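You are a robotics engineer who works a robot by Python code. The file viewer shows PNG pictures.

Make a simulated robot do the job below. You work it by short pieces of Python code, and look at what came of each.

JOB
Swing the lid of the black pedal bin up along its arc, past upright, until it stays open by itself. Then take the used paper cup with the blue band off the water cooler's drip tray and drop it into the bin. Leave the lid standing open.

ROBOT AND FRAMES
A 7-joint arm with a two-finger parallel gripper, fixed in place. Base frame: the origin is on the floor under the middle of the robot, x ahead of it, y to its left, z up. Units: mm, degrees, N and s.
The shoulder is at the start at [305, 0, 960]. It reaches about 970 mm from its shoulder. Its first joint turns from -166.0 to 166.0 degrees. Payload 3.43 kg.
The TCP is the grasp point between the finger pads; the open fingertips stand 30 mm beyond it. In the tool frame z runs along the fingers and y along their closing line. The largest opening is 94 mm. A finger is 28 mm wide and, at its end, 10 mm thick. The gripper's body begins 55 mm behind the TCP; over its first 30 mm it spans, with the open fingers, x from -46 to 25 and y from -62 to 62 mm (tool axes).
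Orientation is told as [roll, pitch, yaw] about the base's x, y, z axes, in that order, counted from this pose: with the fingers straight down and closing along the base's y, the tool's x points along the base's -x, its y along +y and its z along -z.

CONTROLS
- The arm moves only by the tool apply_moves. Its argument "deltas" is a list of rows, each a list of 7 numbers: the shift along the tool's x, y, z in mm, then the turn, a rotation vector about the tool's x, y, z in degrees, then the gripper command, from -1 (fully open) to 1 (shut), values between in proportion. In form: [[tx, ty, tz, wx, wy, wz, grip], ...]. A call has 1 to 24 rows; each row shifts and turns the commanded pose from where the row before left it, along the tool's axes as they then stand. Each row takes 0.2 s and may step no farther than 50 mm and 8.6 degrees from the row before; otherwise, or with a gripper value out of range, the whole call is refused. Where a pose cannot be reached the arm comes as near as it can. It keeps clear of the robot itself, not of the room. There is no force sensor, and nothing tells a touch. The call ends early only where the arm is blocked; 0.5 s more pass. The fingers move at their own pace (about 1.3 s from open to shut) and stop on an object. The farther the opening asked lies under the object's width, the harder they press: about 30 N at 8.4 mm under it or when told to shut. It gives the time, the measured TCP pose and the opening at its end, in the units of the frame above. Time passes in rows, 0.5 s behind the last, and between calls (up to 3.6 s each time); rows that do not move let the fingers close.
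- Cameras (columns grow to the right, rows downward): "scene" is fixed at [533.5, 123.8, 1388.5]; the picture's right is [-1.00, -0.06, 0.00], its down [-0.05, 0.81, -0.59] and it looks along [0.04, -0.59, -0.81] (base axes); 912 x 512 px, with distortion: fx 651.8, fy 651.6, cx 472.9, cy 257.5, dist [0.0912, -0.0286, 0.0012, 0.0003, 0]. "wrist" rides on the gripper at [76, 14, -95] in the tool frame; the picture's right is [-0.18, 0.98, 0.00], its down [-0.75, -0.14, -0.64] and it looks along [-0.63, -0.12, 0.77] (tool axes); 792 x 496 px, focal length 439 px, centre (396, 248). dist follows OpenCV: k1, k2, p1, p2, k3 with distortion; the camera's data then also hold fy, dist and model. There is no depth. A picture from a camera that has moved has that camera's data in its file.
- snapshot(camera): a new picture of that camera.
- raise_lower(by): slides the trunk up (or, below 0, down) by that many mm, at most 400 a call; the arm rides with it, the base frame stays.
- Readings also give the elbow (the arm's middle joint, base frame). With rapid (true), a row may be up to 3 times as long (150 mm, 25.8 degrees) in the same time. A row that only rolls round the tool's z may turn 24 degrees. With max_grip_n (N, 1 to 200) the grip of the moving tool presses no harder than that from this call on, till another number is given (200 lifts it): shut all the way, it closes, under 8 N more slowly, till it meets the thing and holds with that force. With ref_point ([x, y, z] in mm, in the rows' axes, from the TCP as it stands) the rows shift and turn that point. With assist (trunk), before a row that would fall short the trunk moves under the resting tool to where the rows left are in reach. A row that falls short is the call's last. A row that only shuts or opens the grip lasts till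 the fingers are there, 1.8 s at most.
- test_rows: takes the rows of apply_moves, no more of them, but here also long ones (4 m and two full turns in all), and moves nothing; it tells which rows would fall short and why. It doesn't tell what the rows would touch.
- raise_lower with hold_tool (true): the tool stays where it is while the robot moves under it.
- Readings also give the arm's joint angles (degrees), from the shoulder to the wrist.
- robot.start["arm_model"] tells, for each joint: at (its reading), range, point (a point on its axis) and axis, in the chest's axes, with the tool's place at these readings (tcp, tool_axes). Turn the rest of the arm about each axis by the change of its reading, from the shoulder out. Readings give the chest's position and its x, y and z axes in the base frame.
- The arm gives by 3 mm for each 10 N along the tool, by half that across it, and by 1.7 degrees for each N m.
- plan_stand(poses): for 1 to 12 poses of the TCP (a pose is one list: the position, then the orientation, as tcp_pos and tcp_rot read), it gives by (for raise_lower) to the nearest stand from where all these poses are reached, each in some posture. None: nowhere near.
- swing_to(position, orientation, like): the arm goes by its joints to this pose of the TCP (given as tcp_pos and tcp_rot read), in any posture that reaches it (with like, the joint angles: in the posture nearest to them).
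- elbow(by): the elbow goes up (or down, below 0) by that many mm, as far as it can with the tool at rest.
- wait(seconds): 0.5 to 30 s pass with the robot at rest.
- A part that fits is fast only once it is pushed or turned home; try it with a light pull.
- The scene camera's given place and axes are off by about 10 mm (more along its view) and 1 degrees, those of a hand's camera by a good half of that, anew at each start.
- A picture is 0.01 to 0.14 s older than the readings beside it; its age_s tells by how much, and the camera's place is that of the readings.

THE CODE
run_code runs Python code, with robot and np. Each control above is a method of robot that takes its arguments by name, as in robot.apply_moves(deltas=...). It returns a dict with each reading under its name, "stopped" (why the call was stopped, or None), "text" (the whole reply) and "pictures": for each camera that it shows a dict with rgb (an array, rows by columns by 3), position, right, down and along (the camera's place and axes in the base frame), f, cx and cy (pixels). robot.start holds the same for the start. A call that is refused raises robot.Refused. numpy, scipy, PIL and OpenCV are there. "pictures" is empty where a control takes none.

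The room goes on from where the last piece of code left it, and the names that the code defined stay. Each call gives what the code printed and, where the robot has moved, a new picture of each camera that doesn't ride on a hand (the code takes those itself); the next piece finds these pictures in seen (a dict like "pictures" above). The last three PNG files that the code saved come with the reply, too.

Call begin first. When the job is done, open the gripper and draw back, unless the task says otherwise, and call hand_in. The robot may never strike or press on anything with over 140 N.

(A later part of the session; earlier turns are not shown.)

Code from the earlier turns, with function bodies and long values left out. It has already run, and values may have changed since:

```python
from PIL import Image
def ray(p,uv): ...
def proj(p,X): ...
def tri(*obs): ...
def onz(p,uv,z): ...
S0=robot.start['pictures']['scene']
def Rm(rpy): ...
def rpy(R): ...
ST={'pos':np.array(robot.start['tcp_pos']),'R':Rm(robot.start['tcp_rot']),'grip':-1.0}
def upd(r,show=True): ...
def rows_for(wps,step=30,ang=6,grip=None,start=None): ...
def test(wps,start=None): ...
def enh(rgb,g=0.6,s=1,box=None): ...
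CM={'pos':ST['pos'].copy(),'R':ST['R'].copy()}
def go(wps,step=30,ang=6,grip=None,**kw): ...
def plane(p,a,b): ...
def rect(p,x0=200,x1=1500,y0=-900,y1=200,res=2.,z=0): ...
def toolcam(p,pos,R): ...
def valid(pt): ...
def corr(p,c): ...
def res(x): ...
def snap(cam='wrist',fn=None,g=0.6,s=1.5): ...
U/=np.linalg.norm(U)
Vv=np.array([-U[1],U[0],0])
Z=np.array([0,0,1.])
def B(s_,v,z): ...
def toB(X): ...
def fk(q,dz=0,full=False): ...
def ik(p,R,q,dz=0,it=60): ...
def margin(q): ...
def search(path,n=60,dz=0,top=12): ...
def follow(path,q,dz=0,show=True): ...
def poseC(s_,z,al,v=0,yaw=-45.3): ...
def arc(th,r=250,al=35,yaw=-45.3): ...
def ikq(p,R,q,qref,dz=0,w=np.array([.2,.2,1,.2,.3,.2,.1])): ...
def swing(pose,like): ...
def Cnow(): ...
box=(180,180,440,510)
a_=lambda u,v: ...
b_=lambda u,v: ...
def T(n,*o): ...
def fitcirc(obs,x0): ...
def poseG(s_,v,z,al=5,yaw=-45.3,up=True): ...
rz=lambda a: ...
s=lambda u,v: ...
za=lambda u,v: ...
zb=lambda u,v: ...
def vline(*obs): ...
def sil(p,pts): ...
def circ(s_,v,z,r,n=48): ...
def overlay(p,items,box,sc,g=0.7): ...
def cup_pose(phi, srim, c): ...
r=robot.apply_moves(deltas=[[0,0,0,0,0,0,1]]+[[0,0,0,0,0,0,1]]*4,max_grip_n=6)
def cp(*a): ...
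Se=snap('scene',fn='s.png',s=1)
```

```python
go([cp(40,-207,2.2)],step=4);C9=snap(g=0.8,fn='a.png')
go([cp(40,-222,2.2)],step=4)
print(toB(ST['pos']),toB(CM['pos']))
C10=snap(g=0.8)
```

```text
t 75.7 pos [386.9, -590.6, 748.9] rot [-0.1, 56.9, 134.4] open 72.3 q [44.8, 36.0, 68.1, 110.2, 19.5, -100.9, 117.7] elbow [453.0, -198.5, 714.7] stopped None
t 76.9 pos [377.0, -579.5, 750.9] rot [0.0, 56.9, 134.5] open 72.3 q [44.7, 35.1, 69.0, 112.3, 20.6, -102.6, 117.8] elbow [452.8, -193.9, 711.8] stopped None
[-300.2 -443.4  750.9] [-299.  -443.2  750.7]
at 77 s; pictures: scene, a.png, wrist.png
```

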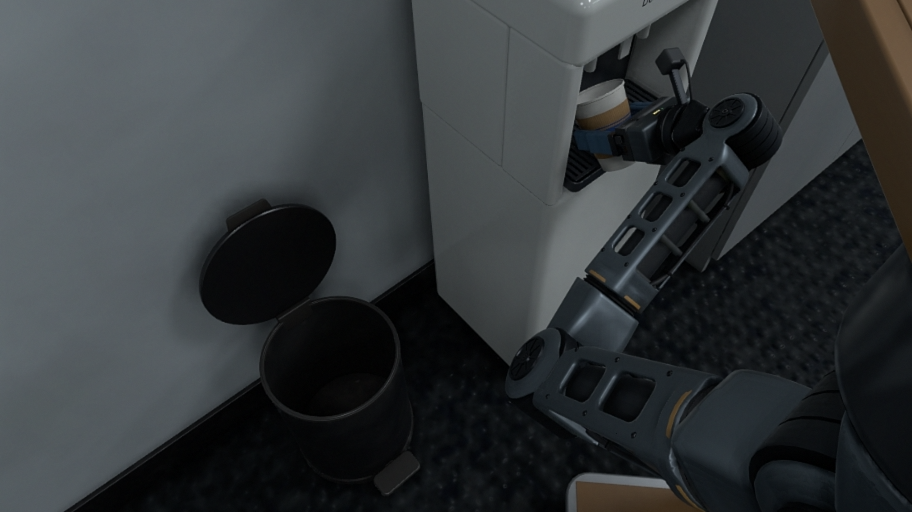

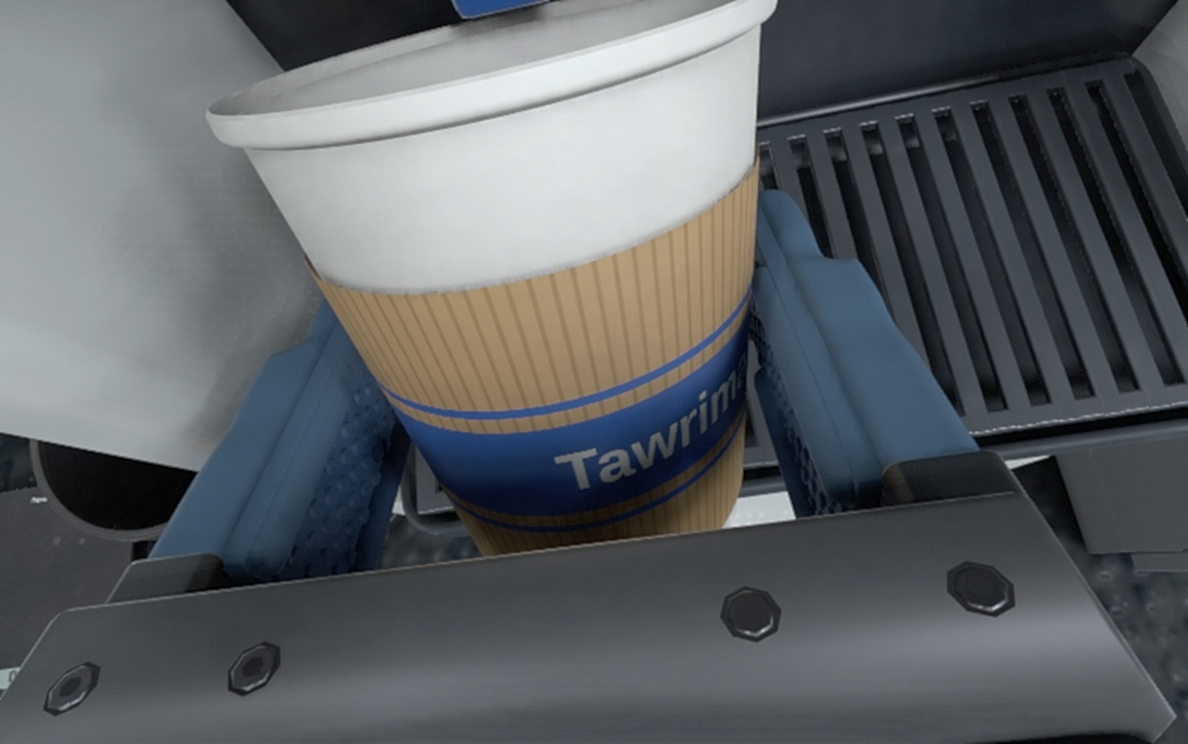

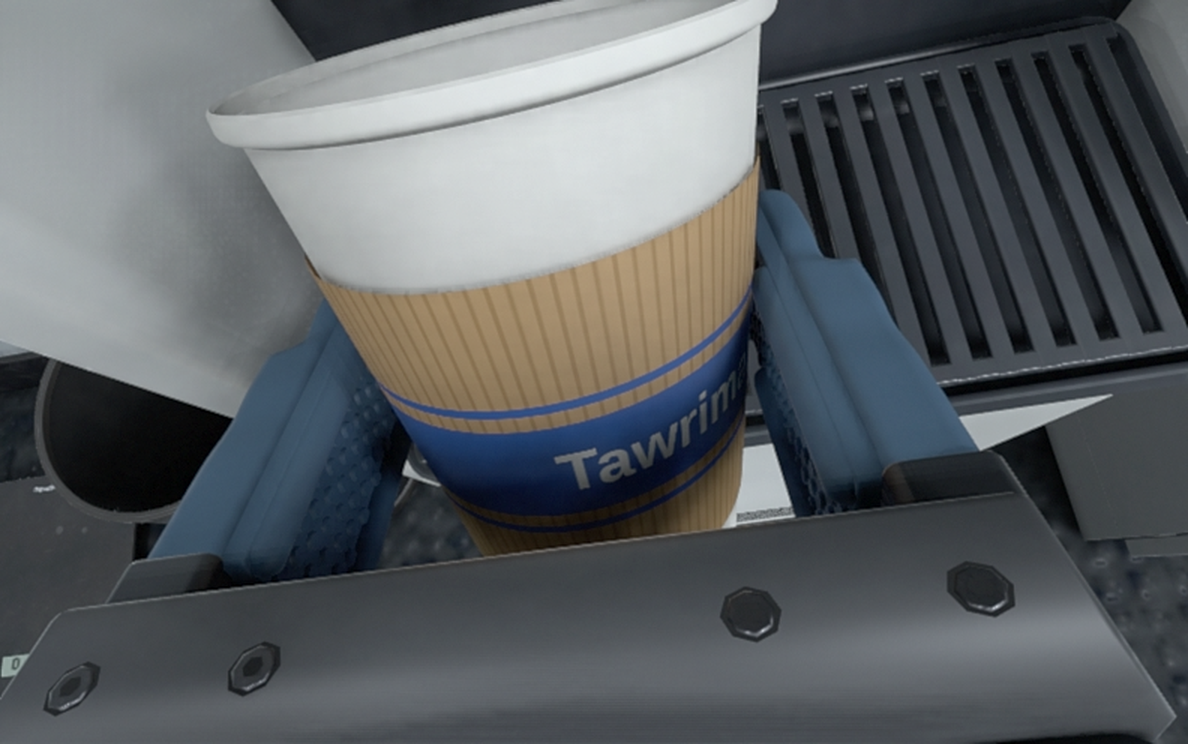

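```python
p1=[cp(40,-255,2.2),poseG(-395,-443,750,10)]
p2=[poseG(-395,-290,745,10),poseG(-320,-120,690,12),poseG(-170,0,560,15),poseG(-128,0,500,18),poseG(-128,0,405,20)]
test(p1+p2)
go(p1,step=15,ang=4)
C11=snap(g=0.8)
test(p2)
```

```text
every row is in reach
t 79.2 pos [310.3, -512.0, 749.6] rot [-0.9, 79.9, 133.6] open 72.3 q [38.2, 25.7, 89.9, 117.2, 54.5, -98.9, 113.5] elbow [419.1, -138.8, 670.2] stopped None
every row is in reach
at 79 s; pictures: scene, wrist.png
```

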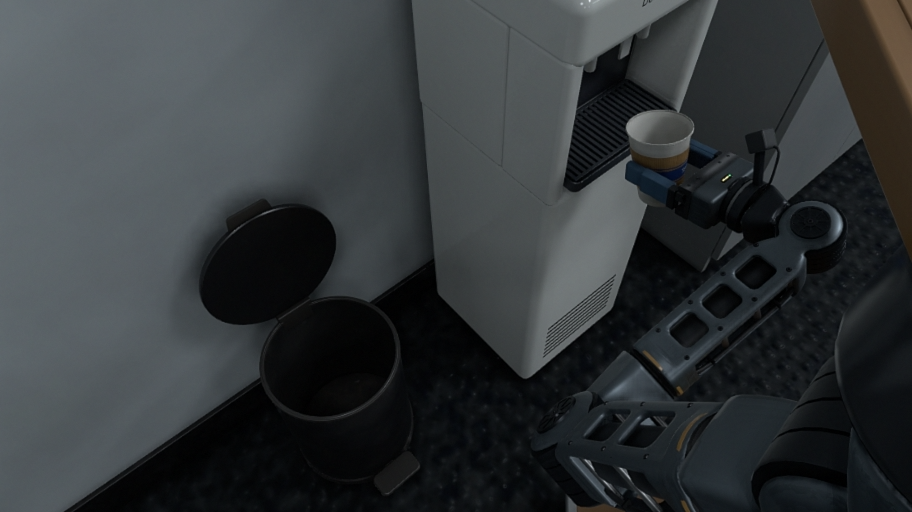

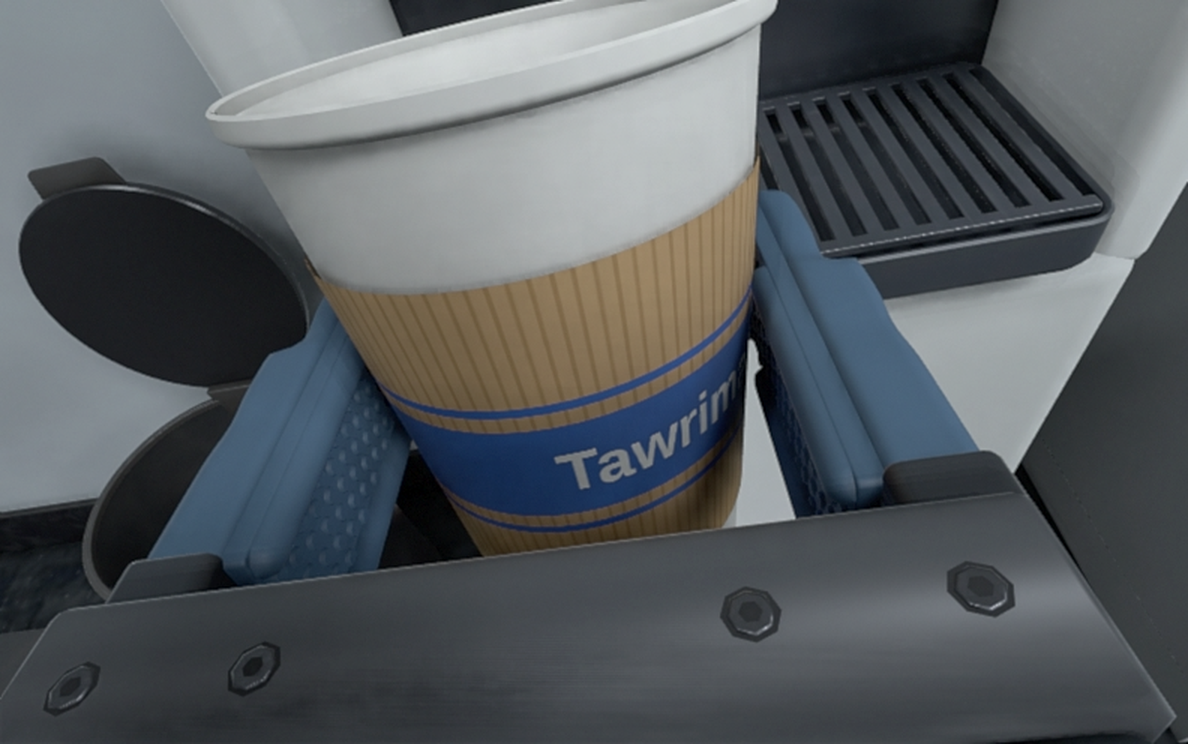

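```python
go(p2[:4],step=25,ang=4)
print(toB(ST['pos']))
C12=snap(g=0.7)
test([poseG(-128,0,405,30)])
```

```text
t 84.4 pos [764.5, -356.8, 571.1] rot [-0.3, 75.1, 134.4] open 72.3 q [-20.4, 60.4, 127.9, 97.3, 42.9, -49.8, 66.0] elbow [633.3, 91.0, 816.0] stopped None
t 85.7 pos [811.7, -389.6, 499.0] rot [0.2, 71.7, 134.8] open 72.3 q [-10.9, 55.0, 122.7, 76.1, 46.7, -39.9, 57.4] elbow [620.9, 26.3, 787.9] stopped None
[-129.6   -0.8  499. ]
every row is in reach
at 86 s; pictures: scene, wrist.png
```

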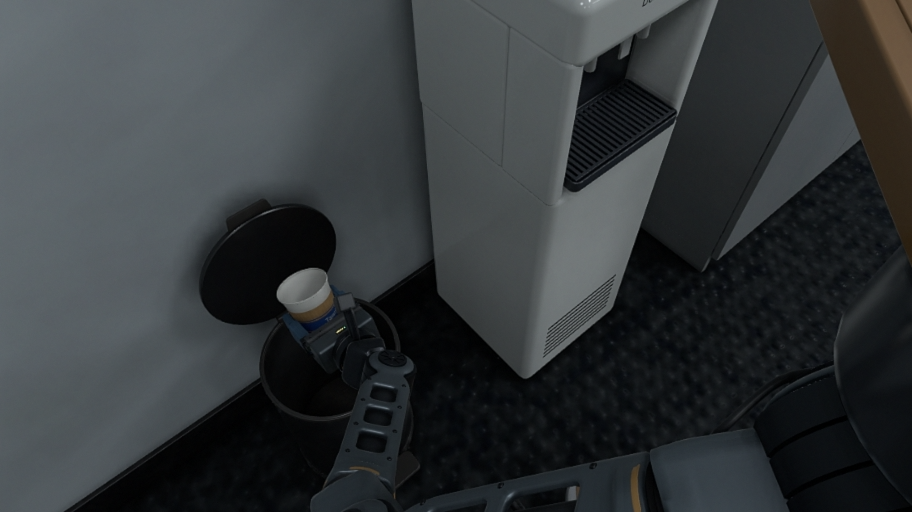

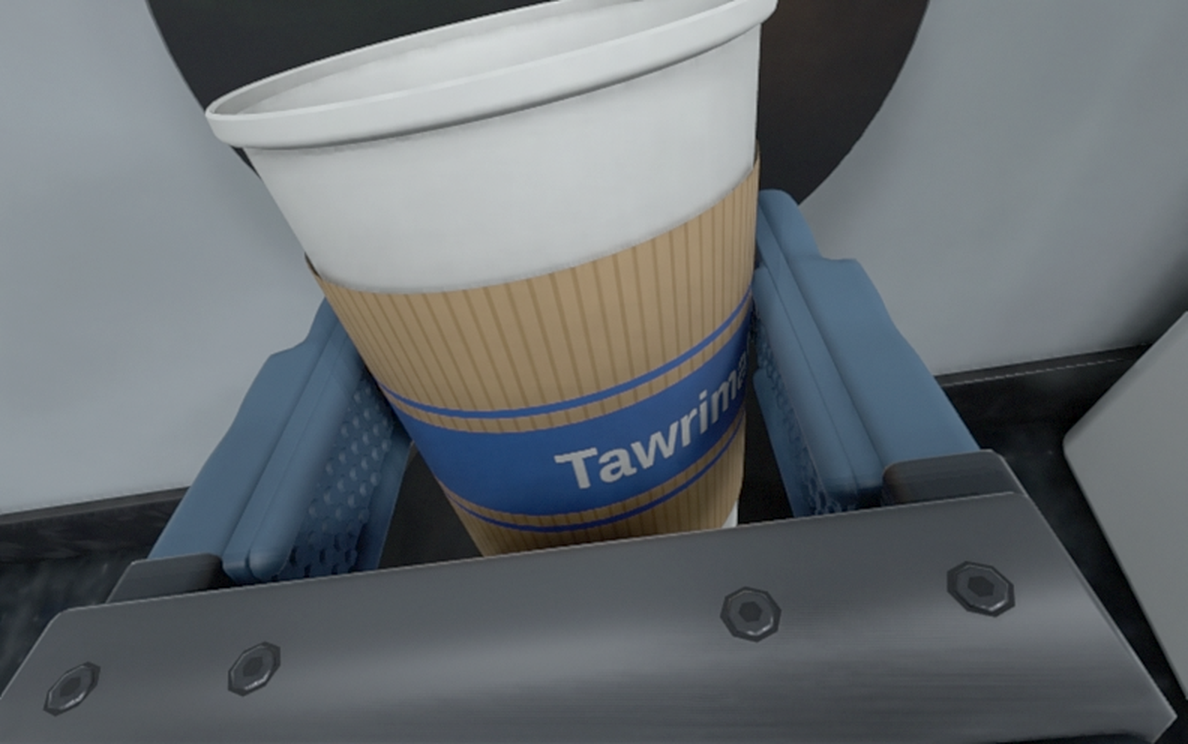

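```python
test([poseG(-132,0,388,30)])
go([poseG(-132,0,388,30)],step=18,ang=3)
print(toB(ST['pos']))
Sf=snap('scene',fn='a.png',s=1);enh(Sf['rgb'],0.5,3,box).save('a.png')
if np.linalg.norm(ST['pos']-CM['pos'])<8:
    r=robot.apply_moves(deltas=[[0,0,0,0,0,0,-1]]*3);ST['grip']=-1;upd(r)
    upd(robot.wait(seconds=1.5))
C13=snap(g=0.5)
```

```text
every row is in reach
t 88.2 pos [811.6, -388.8, 387.0] rot [0.4, 60.1, 135.0] open 72.3 q [-0.6, 48.2, 120.1, 54.5, 45.6, -28.3, 51.8] elbow [592.2, -31.7, 751.3] stopped None
[-130.3   -0.3  387. ]
t 89.6 pos [808.3, -389.0, 385.3] rot [0.5, 60.0, 135.1] open 94.2 q [-0.5, 48.1, 120.0, 54.4, 45.7, -28.2, 51.7] elbow [590.1, -29.9, 749.7] stopped None
t 91.4 pos [808.3, -389.0, 385.2] rot [0.5, 60.0, 135.1] open 94.2 q [-0.5, 48.1, 120.0, 54.4, 45.7, -28.2, 51.7] elbow [590.1, -29.9, 749.7] stopped None
at 91 s; pictures: scene, a.png, wrist.png
```

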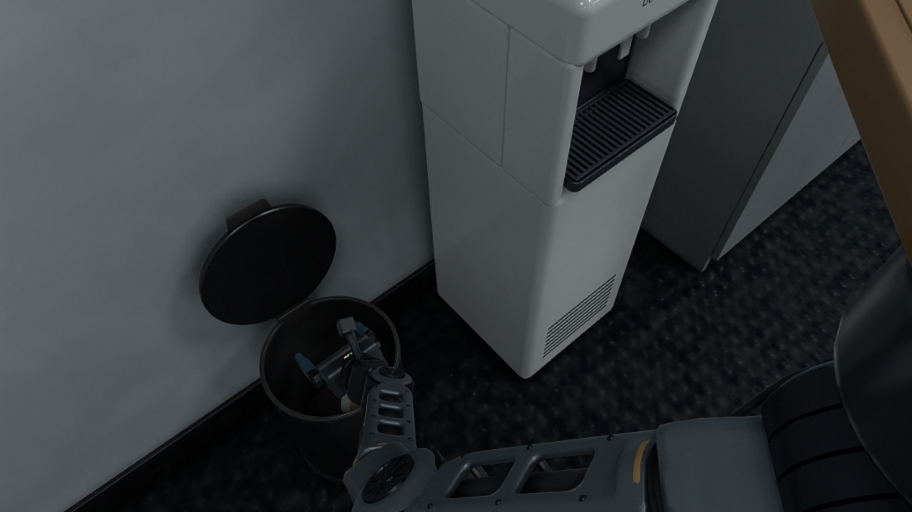

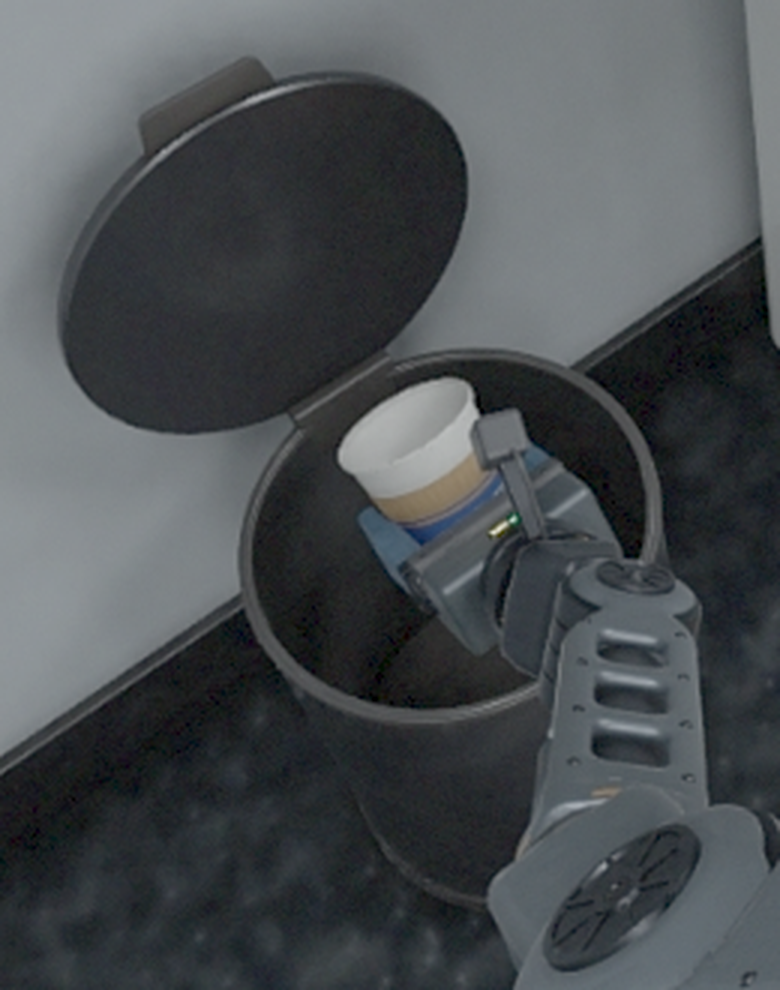

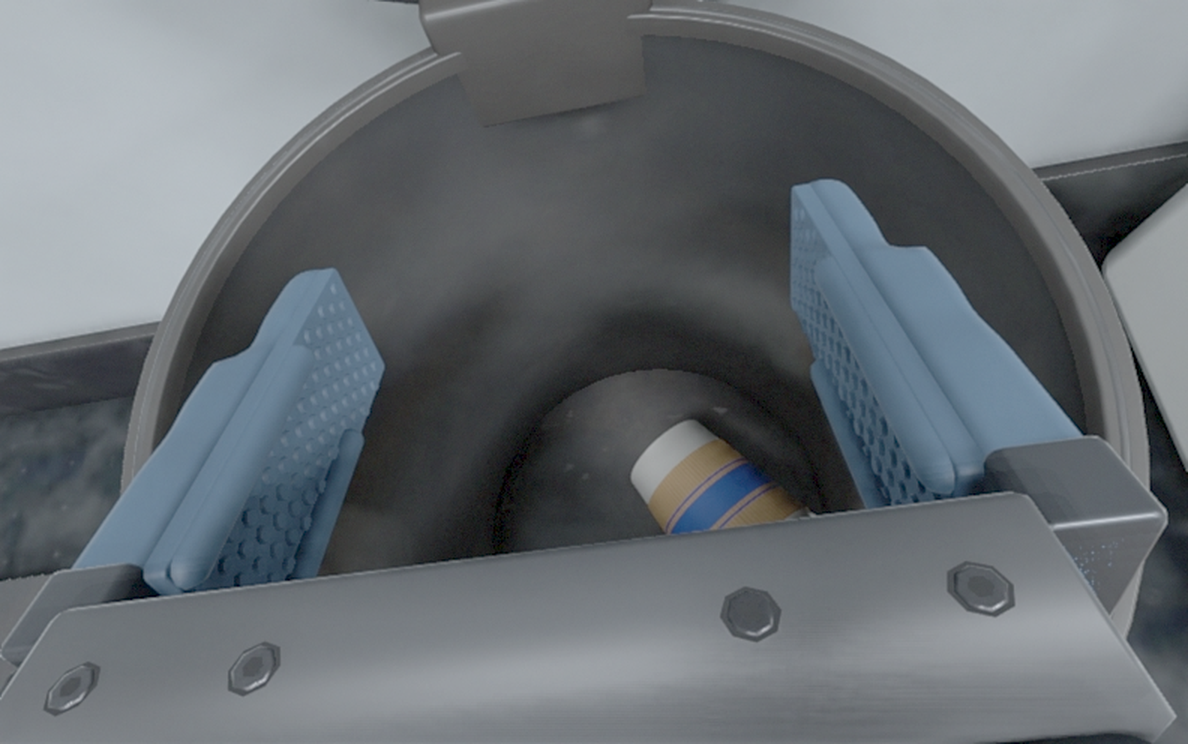

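```python
go([poseG(-150,0,480,30),poseG(-220,0,680,30)],step=25)
upd(robot.wait(seconds=5))
C14=snap(g=0.55)
Sg=snap('scene',fn='a.png',s=1)
Image.fromarray(np.hstack([np.array(enh(x['rgb'],0.5,2.4,box)) for x in (S0,Sg)])).save('a.png')
```

```text
t 94.5 pos [748.0, -327.5, 679.0] rot [0.6, 60.0, 135.2] open 94.2 q [-19.1, 83.6, 127.3, 119.5, 7.9, -55.1, 74.8] elbow [690.1, 102.0, 965.0] stopped None
t 99.5 pos [747.6, -327.4, 679.4] rot [0.6, 60.0, 135.2] open 94.2 q [-19.1, 83.6, 127.3, 119.6, 7.9, -55.2, 74.8] elbow [690.1, 102.0, 965.0] stopped None
at 99 s; pictures: scene, wrist.png, a.png
```

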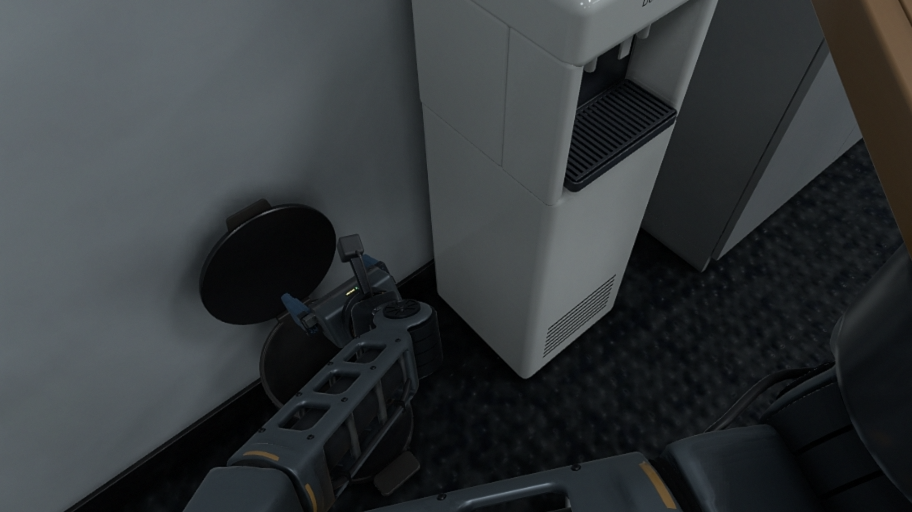

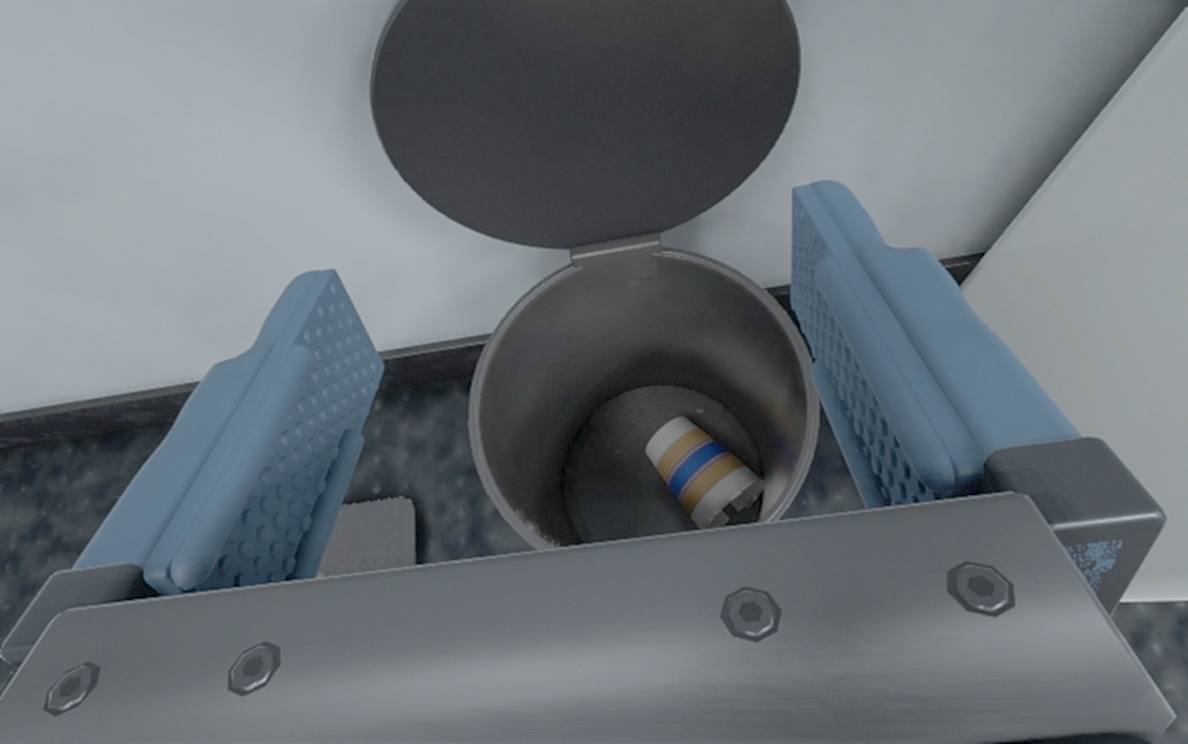

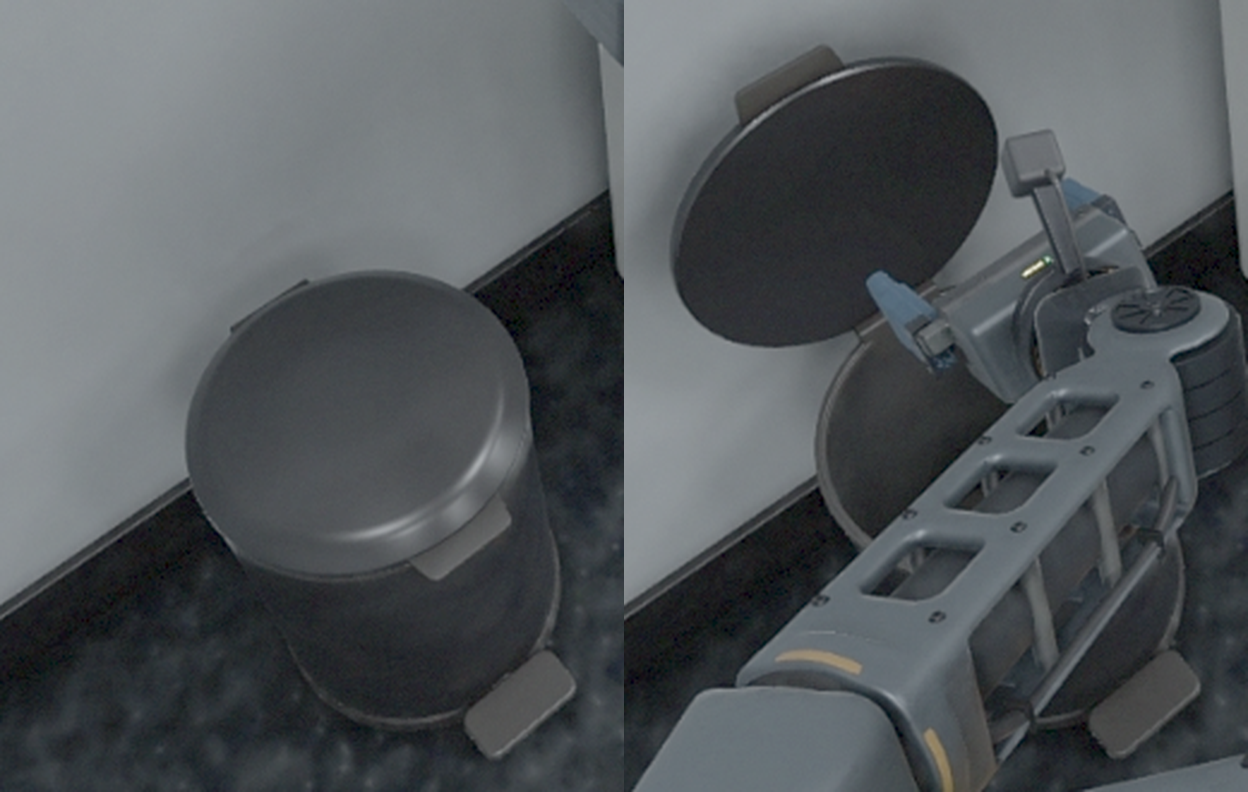

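```python
enh(C14['rgb'],0.55,7,(400,250,540,370)).save('a.png')
```

```text
at 99 s; pictures: a.png
```

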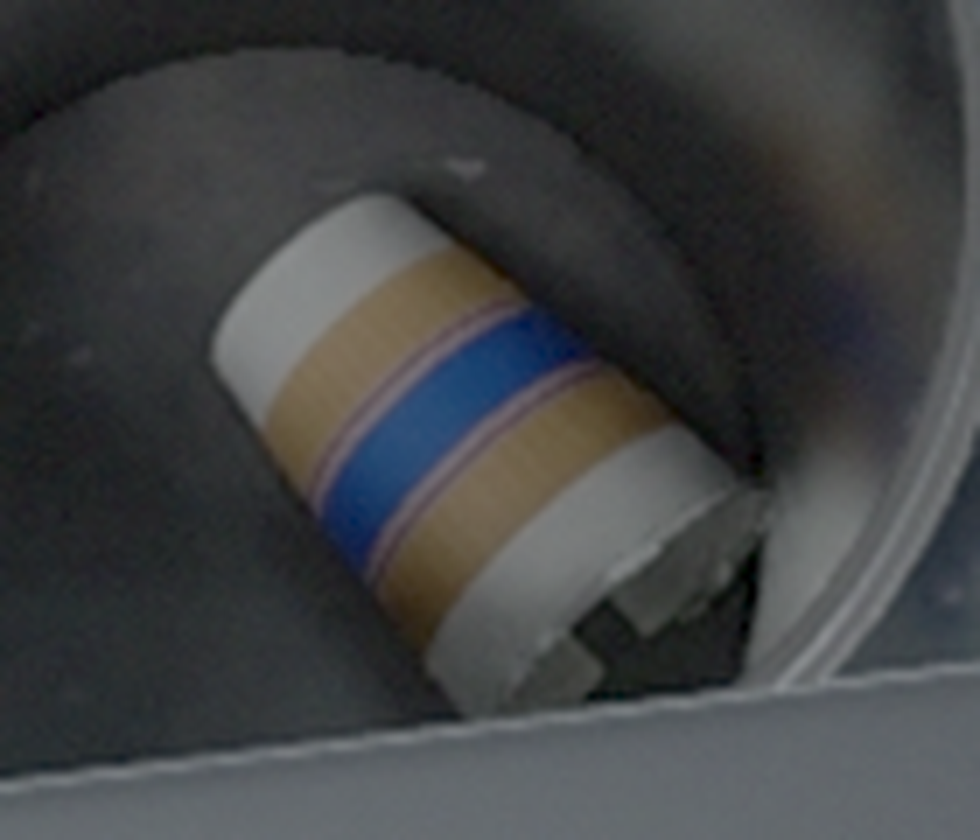

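Request:
hand_in()

```text
Handed in.
```

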